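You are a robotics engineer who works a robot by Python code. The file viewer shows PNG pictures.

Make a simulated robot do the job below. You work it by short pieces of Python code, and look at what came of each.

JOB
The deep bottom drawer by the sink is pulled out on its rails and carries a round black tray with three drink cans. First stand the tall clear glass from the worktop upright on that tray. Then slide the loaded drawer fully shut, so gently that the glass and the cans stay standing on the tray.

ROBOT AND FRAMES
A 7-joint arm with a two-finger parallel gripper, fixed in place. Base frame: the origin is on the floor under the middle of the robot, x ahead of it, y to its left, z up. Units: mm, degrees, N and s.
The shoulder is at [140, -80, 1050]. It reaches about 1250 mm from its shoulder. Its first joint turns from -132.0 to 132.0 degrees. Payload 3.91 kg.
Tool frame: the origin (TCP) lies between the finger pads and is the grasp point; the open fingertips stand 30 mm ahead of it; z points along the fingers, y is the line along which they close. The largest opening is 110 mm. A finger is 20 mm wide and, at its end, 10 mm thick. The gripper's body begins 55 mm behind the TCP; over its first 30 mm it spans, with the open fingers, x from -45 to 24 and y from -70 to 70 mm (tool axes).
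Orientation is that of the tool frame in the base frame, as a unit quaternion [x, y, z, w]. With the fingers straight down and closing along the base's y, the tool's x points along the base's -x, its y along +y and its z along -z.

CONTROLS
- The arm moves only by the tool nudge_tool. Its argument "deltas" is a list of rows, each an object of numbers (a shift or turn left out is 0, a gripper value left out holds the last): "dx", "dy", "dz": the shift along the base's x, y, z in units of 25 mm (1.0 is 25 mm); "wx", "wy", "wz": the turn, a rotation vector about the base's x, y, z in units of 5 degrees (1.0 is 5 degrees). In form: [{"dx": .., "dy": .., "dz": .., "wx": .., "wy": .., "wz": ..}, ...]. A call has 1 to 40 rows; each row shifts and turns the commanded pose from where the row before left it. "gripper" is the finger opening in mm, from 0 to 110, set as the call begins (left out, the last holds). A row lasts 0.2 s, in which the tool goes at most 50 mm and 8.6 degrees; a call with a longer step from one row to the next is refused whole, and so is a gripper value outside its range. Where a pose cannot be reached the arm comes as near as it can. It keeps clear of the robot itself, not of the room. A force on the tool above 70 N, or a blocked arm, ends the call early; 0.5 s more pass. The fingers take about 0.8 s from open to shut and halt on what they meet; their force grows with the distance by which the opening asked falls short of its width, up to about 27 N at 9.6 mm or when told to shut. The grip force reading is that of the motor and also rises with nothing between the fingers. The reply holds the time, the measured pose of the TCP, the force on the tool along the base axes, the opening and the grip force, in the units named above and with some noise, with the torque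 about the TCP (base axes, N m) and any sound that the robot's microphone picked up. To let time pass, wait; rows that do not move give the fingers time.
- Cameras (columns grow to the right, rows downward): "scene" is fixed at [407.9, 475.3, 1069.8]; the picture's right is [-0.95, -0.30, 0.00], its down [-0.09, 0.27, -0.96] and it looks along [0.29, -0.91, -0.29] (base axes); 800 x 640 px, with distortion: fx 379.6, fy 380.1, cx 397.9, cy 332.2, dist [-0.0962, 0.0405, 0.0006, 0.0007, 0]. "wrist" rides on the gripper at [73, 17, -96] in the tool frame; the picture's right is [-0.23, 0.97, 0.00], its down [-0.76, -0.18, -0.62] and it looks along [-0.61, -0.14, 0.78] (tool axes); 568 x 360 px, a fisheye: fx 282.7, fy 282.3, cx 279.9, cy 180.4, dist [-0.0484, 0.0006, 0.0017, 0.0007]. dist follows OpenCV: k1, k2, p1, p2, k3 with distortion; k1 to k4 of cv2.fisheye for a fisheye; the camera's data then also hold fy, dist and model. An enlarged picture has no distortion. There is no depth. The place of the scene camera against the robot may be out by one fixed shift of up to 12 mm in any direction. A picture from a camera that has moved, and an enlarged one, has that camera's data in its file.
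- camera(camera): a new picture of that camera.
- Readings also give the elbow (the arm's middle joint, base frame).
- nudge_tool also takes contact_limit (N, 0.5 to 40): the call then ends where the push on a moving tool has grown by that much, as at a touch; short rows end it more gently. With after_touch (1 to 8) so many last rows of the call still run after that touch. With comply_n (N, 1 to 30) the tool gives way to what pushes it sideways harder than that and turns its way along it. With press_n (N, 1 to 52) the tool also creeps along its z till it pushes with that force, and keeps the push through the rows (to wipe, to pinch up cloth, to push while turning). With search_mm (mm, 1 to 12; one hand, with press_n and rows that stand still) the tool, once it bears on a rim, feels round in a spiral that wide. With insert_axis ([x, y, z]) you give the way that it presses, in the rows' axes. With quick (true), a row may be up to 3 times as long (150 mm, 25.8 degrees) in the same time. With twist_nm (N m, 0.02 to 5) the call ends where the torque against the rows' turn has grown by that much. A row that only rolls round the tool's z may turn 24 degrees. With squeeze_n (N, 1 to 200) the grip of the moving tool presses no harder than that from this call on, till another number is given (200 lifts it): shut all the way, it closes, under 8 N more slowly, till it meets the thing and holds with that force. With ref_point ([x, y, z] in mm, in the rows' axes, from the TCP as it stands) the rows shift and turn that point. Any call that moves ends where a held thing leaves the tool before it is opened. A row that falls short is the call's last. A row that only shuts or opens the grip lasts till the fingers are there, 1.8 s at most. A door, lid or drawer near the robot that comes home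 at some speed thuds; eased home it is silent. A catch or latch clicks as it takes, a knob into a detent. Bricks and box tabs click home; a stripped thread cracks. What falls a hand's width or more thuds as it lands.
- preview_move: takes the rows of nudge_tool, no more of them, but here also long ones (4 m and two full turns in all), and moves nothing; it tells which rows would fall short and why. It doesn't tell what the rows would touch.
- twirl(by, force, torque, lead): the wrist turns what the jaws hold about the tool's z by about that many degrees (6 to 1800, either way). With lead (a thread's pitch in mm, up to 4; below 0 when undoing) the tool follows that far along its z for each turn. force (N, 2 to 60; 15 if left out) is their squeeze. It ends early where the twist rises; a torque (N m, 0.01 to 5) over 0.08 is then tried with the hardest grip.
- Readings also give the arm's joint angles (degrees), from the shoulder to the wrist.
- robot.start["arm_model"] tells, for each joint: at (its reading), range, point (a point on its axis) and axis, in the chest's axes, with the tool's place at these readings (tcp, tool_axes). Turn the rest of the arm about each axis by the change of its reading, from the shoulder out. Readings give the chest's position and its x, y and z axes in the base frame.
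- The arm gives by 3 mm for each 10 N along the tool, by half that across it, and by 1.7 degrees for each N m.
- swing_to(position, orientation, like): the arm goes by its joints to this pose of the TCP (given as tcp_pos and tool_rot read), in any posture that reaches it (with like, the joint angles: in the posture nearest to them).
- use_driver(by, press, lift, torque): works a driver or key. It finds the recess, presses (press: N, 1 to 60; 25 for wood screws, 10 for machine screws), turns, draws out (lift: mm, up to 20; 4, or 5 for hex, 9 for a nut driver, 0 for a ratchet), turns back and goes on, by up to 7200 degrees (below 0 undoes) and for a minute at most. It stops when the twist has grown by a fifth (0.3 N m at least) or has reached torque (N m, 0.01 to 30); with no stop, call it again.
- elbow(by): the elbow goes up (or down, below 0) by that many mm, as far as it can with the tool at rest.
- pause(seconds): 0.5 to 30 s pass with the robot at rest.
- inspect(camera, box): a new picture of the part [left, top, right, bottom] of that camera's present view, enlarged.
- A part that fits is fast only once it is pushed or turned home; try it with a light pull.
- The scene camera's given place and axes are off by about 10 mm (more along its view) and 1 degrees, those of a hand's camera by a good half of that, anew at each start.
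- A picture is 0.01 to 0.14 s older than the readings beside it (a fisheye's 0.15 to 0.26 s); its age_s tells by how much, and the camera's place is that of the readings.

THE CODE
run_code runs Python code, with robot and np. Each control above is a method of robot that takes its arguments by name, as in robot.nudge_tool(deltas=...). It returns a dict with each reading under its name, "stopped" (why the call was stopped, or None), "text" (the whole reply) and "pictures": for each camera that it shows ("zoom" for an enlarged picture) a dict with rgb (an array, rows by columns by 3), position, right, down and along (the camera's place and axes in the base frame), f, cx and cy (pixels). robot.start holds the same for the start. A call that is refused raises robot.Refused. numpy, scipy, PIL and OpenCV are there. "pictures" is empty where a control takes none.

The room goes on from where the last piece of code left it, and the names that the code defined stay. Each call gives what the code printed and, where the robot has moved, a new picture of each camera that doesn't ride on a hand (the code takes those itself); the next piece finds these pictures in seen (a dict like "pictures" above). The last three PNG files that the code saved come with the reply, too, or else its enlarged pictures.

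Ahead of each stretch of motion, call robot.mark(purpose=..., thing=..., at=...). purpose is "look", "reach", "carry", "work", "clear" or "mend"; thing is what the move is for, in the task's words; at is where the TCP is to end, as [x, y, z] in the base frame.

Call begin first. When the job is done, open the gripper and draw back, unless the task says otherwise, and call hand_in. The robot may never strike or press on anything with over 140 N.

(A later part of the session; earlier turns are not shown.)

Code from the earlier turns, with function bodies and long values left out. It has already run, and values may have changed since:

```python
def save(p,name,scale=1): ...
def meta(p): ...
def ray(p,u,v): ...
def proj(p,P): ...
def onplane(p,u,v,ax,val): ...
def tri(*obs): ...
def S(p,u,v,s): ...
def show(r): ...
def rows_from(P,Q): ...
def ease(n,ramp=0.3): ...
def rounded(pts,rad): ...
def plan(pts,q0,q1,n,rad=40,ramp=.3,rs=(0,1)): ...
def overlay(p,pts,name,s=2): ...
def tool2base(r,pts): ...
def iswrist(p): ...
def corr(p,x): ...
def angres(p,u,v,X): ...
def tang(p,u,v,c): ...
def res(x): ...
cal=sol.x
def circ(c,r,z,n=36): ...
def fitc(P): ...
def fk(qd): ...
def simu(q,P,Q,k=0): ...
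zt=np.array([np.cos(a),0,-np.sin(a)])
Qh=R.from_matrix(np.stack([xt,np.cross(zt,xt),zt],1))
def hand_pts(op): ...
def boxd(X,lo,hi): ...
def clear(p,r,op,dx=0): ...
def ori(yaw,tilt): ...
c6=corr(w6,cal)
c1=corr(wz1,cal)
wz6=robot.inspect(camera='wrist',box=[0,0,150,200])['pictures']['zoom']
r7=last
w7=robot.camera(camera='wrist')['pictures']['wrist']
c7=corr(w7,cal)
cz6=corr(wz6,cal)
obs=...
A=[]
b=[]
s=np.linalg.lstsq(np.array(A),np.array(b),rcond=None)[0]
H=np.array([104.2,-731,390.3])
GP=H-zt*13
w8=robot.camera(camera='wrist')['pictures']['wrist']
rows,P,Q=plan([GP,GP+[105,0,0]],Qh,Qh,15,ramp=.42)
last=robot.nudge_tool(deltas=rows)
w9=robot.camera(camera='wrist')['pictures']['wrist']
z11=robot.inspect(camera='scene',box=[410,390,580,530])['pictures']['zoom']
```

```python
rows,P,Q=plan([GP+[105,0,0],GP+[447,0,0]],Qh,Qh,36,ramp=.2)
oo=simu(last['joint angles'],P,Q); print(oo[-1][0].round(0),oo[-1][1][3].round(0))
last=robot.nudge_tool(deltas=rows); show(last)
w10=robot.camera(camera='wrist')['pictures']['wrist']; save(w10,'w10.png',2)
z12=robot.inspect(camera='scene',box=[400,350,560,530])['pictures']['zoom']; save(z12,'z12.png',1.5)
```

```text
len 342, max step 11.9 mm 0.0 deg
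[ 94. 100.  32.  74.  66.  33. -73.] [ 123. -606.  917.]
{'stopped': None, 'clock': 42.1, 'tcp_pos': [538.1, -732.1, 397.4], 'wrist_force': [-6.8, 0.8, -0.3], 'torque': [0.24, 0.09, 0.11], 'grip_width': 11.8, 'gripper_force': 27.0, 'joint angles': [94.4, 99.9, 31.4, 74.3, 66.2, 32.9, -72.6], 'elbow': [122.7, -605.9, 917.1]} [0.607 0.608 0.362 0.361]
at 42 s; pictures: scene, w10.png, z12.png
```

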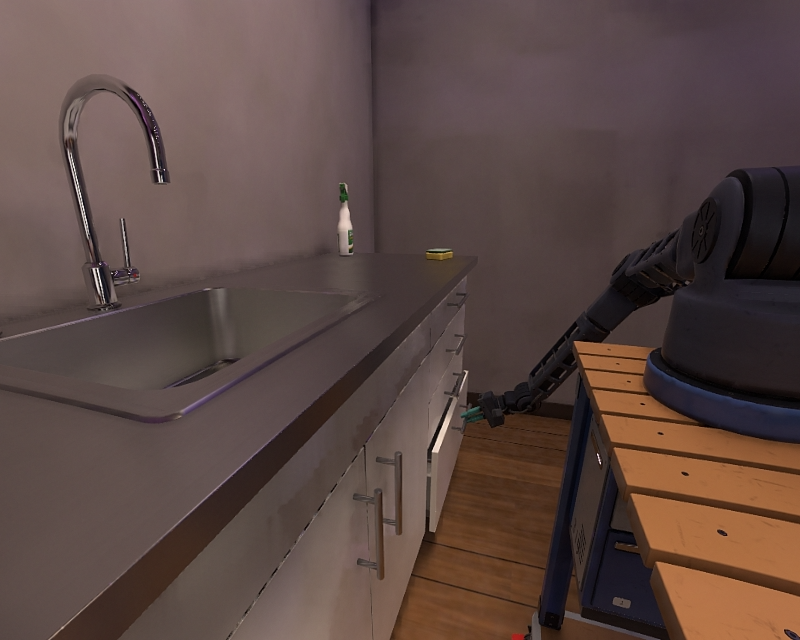

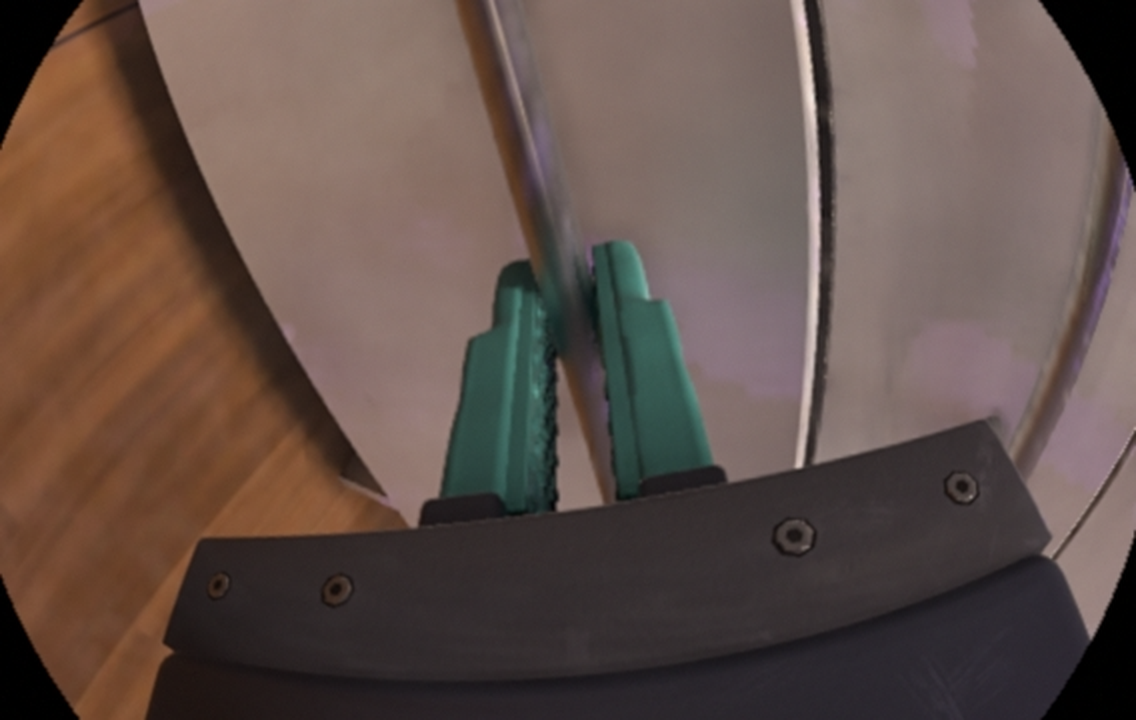

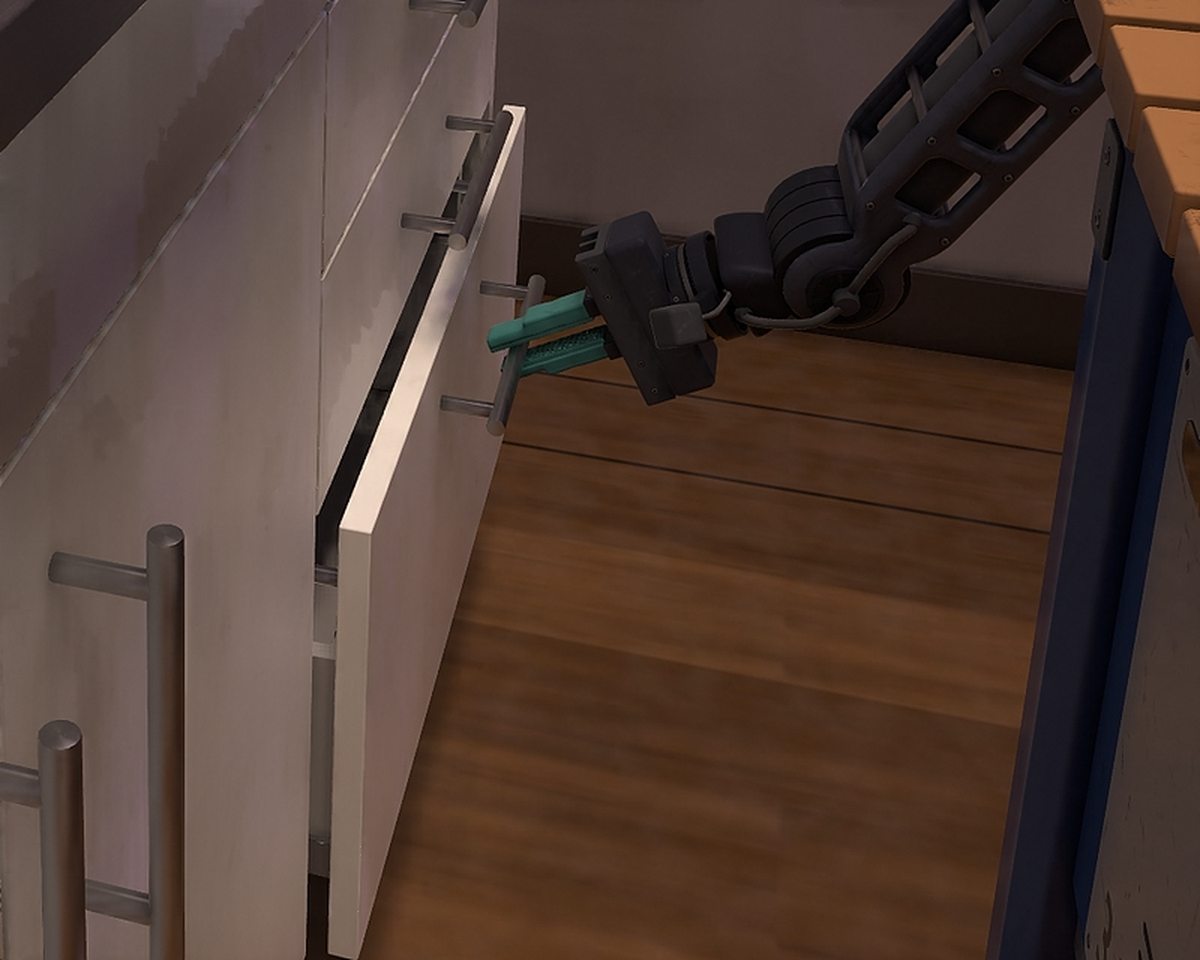

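```python
steps=[1,2.5,3.5,4,4,4,3.5,3,2.5]+[1.8]*8
print(sum(steps))
last=robot.nudge_tool(deltas=[dict(dx=s/25) for s in steps],contact_limit=12); print(last['text'])
w11=robot.camera(camera='wrist')['pictures']['wrist']; save(w11,'w11.png',2)
z13=robot.inspect(camera='scene',box=[400,350,560,530])['pictures']['zoom']; save(z13,'z13.png',1.5)
z14=robot.inspect(camera='scene',box=[405,400,475,470])['pictures']['zoom']; save(z14,'z14.png',1.5)
```

```text
42.4
clock: 45.1
tcp_pos: [567.6, -731.3, 395.5]
tool_rot: [0.608, 0.607, 0.362, 0.362]
wrist_force: [-1.3, -0.1, 0.4]
torque: [0.11, 0.16, 0.09]
grip_width: 11.8
gripper_force: 27.3
joint angles: [92.3, 100.6, 32.5, 72.7, 66.8, 32.0, -71.9]
elbow: [142.4, -607.4, 913.8]
joints allow a turn about the tool's z of: [250.0, -150.0]
chest position: [140.8, 0.5, 1049.3]
chest axes: [[1.0, -0.0001, -0.0001], [0.0001, 1.0, 0.0002], [0.0001, -0.0002, 1.0]]
heard: click
stopped in row 13: the force on the tool changed by as much as was asked; the commanded pose now lies on the row's line, as far along as the tool got
at 45 s; pictures: scene, w11.png, z13.png, z14.png
```

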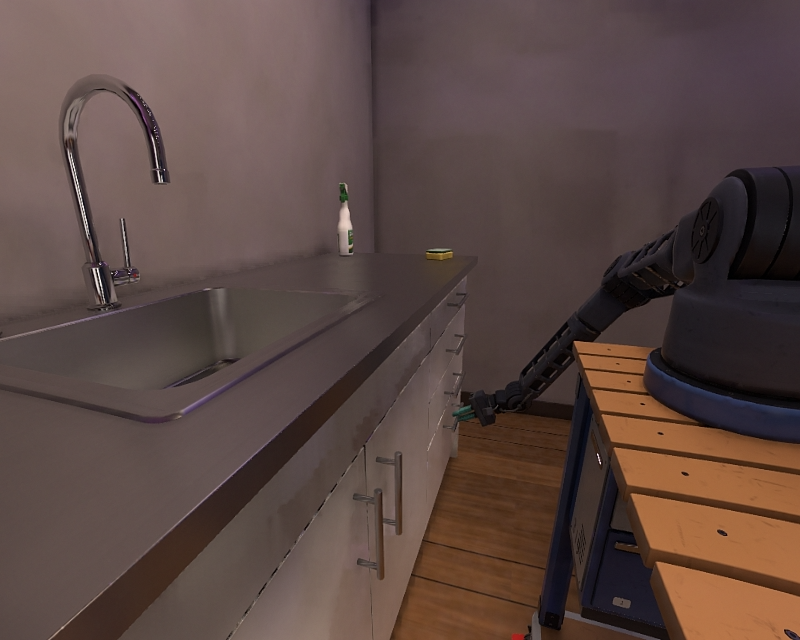

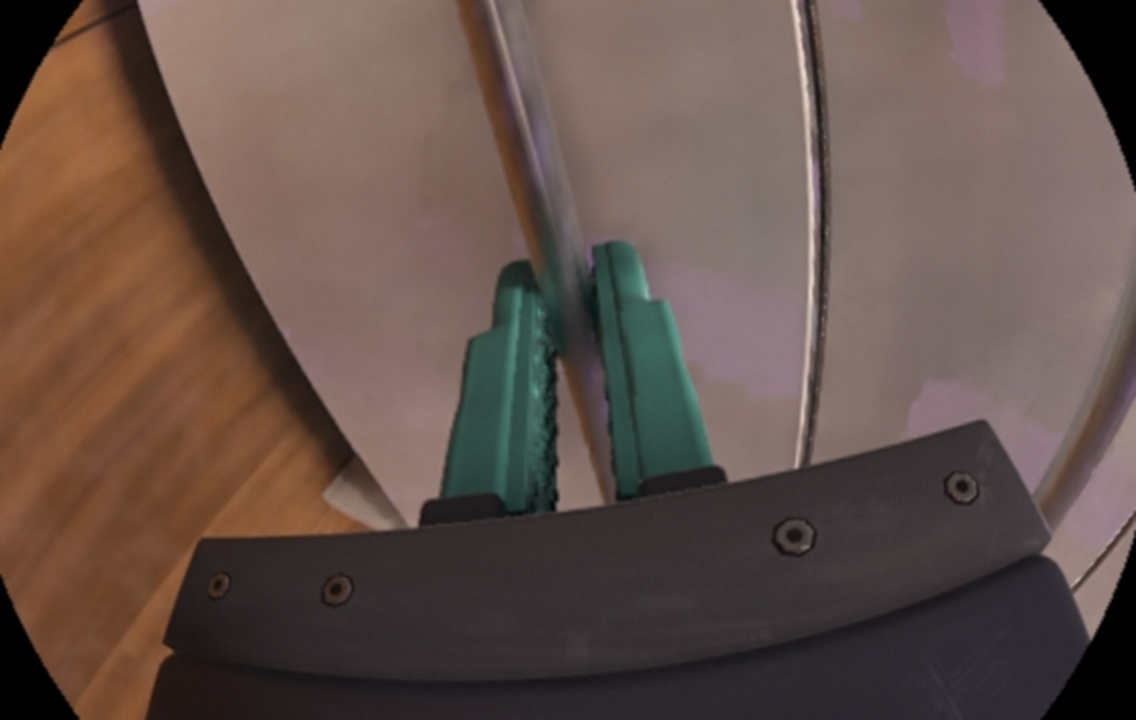

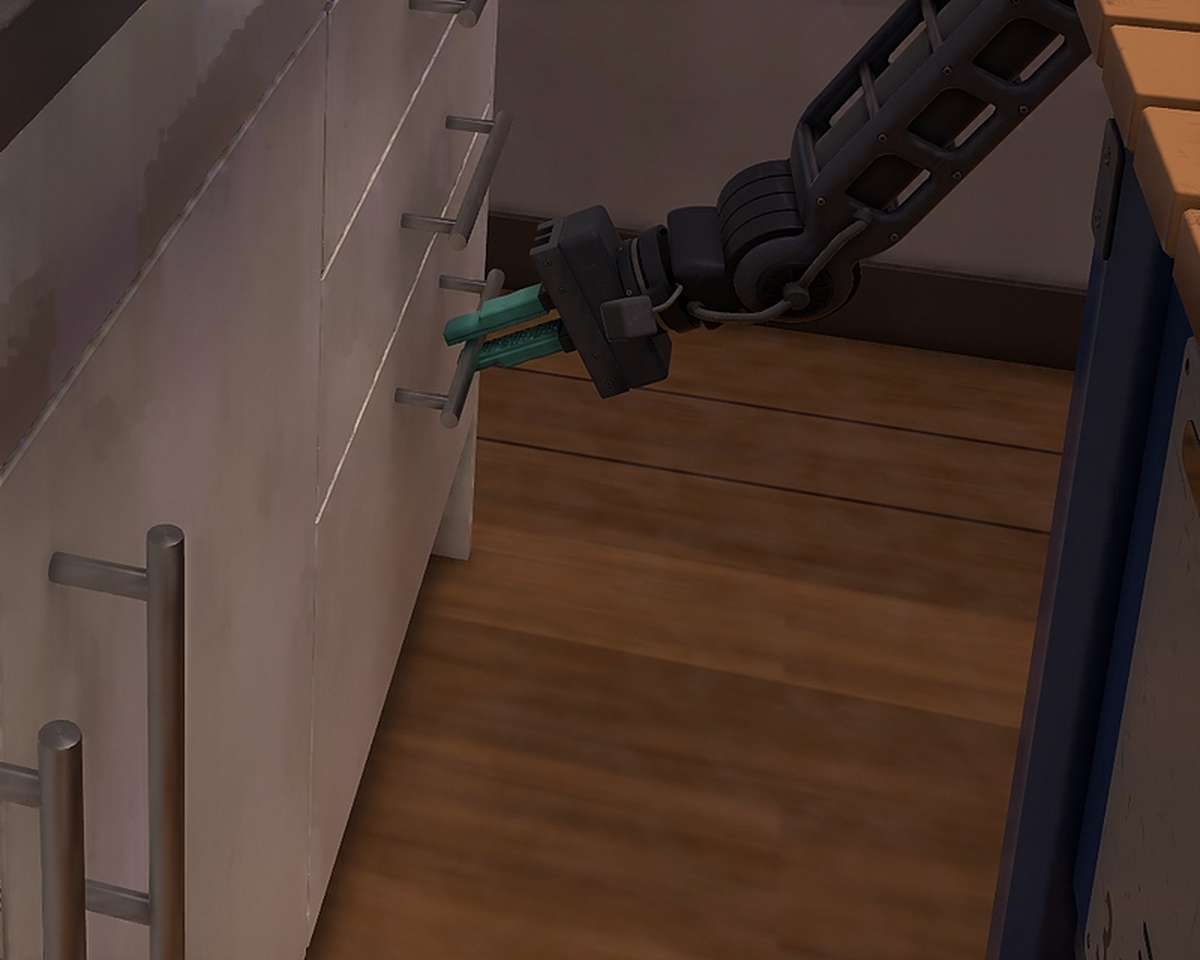

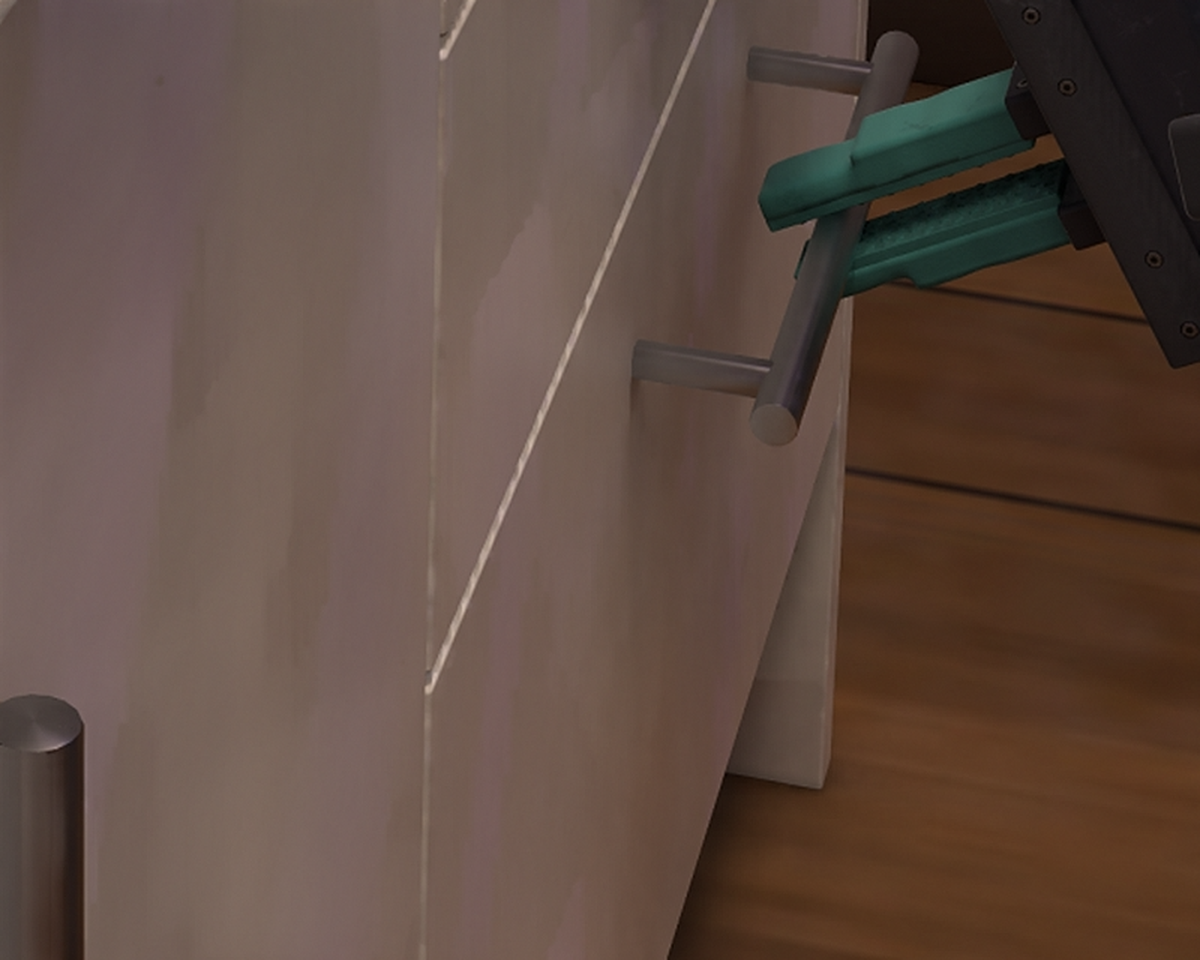

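```python
p0=np.array(last['tcp_pos']); E=p0-zt*170
robot.mark(purpose='clear',thing='handle of the bottom drawer',at=E.round(0).tolist())
last=robot.nudge_tool(deltas=[dict(dx=0)],gripper=38); show(last)
assert last['grip_width']>33
rows,P,Q=plan([p0,E],Qh,Qh,10,ramp=.45)
last=robot.nudge_tool(deltas=rows); show(last)
w12=robot.camera(camera='wrist')['pictures']['wrist']; save(w12,'w12.png',2)
z15=robot.inspect(camera='scene',box=[405,400,475,470])['pictures']['zoom']; save(z15,'z15.png',1.5)
```

```text
{'stopped': None, 'clock': 45.9, 'tcp_pos': [567.1, -730.2, 396.8], 'wrist_force': [-0.4, 0.5, -0.2], 'torque': [0.01, 0.01, 0.0], 'grip_width': 37.6, 'gripper_force': 0.1, 'joint angles': [92.3, 100.7, 32.5, 72.5, 66.7, 32.5, -71.7], 'elbow': [142.5, -601.7, 910.7]} [0.607 0.605 0.365 0.363]
len 170, max step 30.8 mm 0.0 deg
{'stopped': None, 'clock': 48.3, 'tcp_pos': [417.7, -731.0, 478.2], 'wrist_force': [0.1, -0.2, 0.1], 'torque': [-0.01, -0.02, 0.01], 'grip_width': 37.6, 'gripper_force': 0.0, 'joint angles': [104.9, 90.0, 28.6, 87.8, 63.7, 35.8, -73.9], 'elbow': [23.7, -608.3, 1013.9]} [0.607 0.605 0.365 0.363]
at 48 s; pictures: scene, w12.png, z15.png
```

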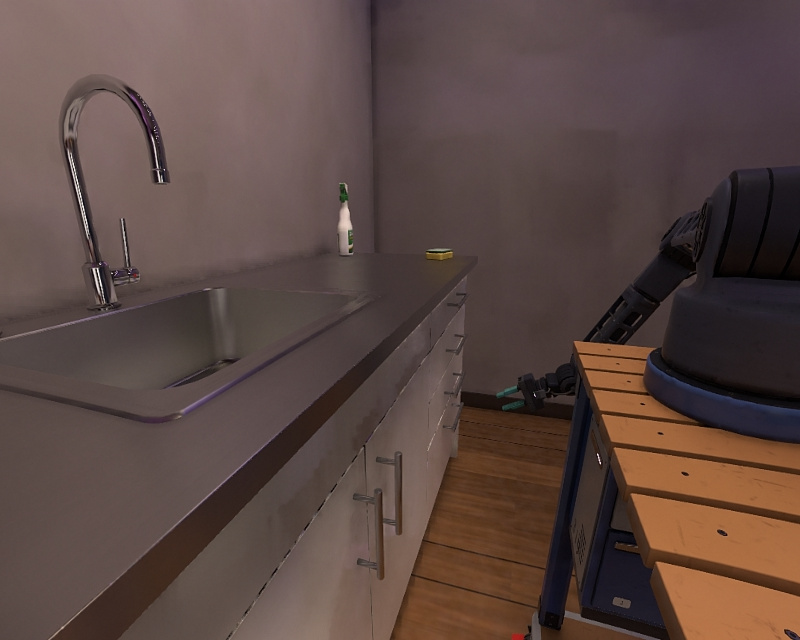

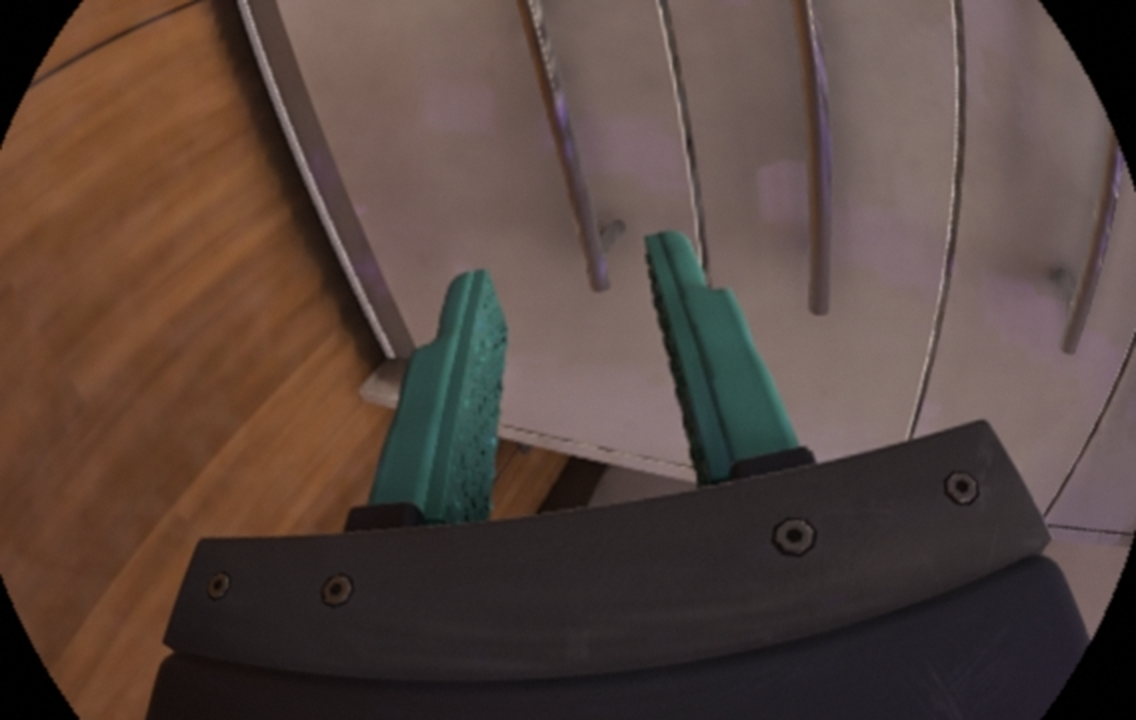

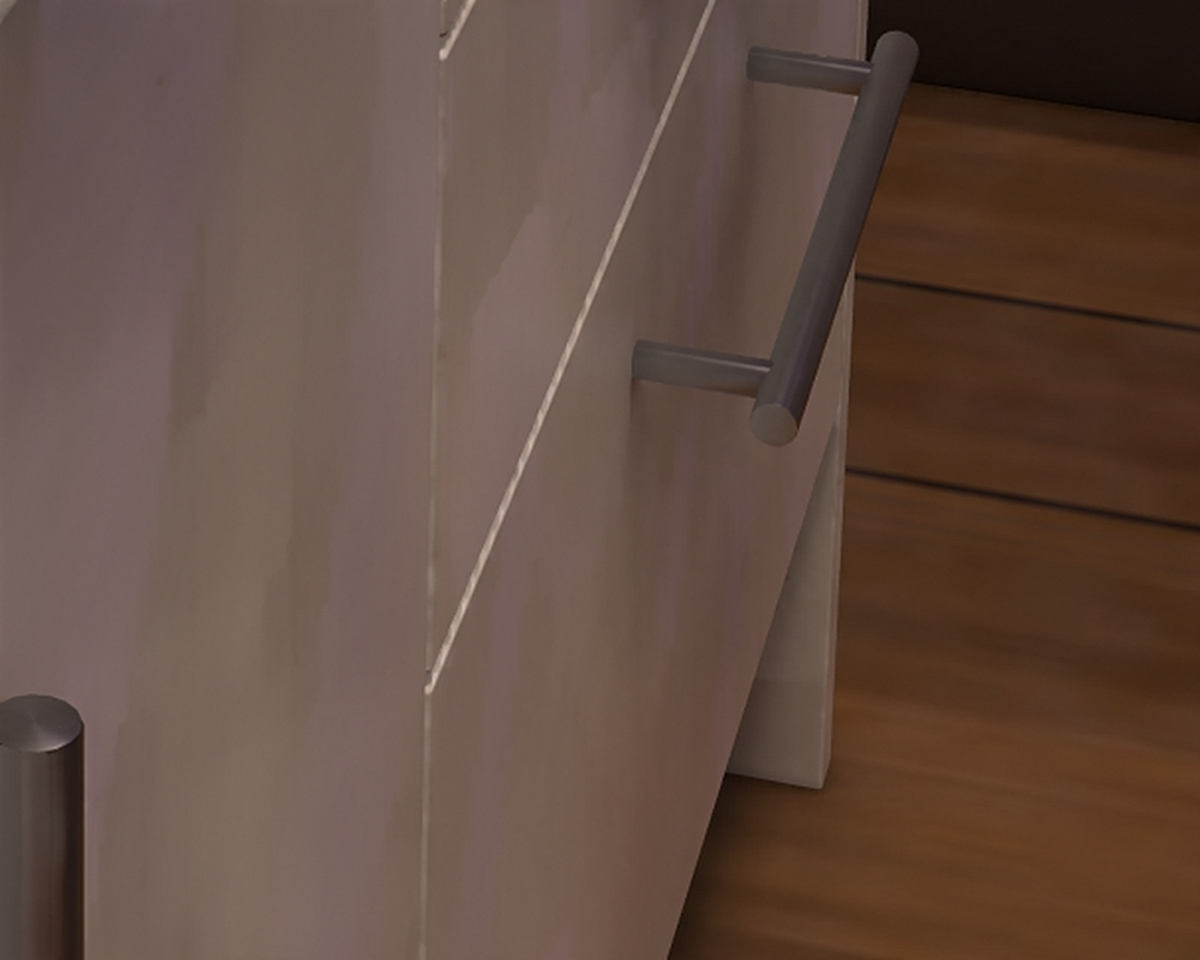

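Request:
hand_in()

```text
Handed in.
```

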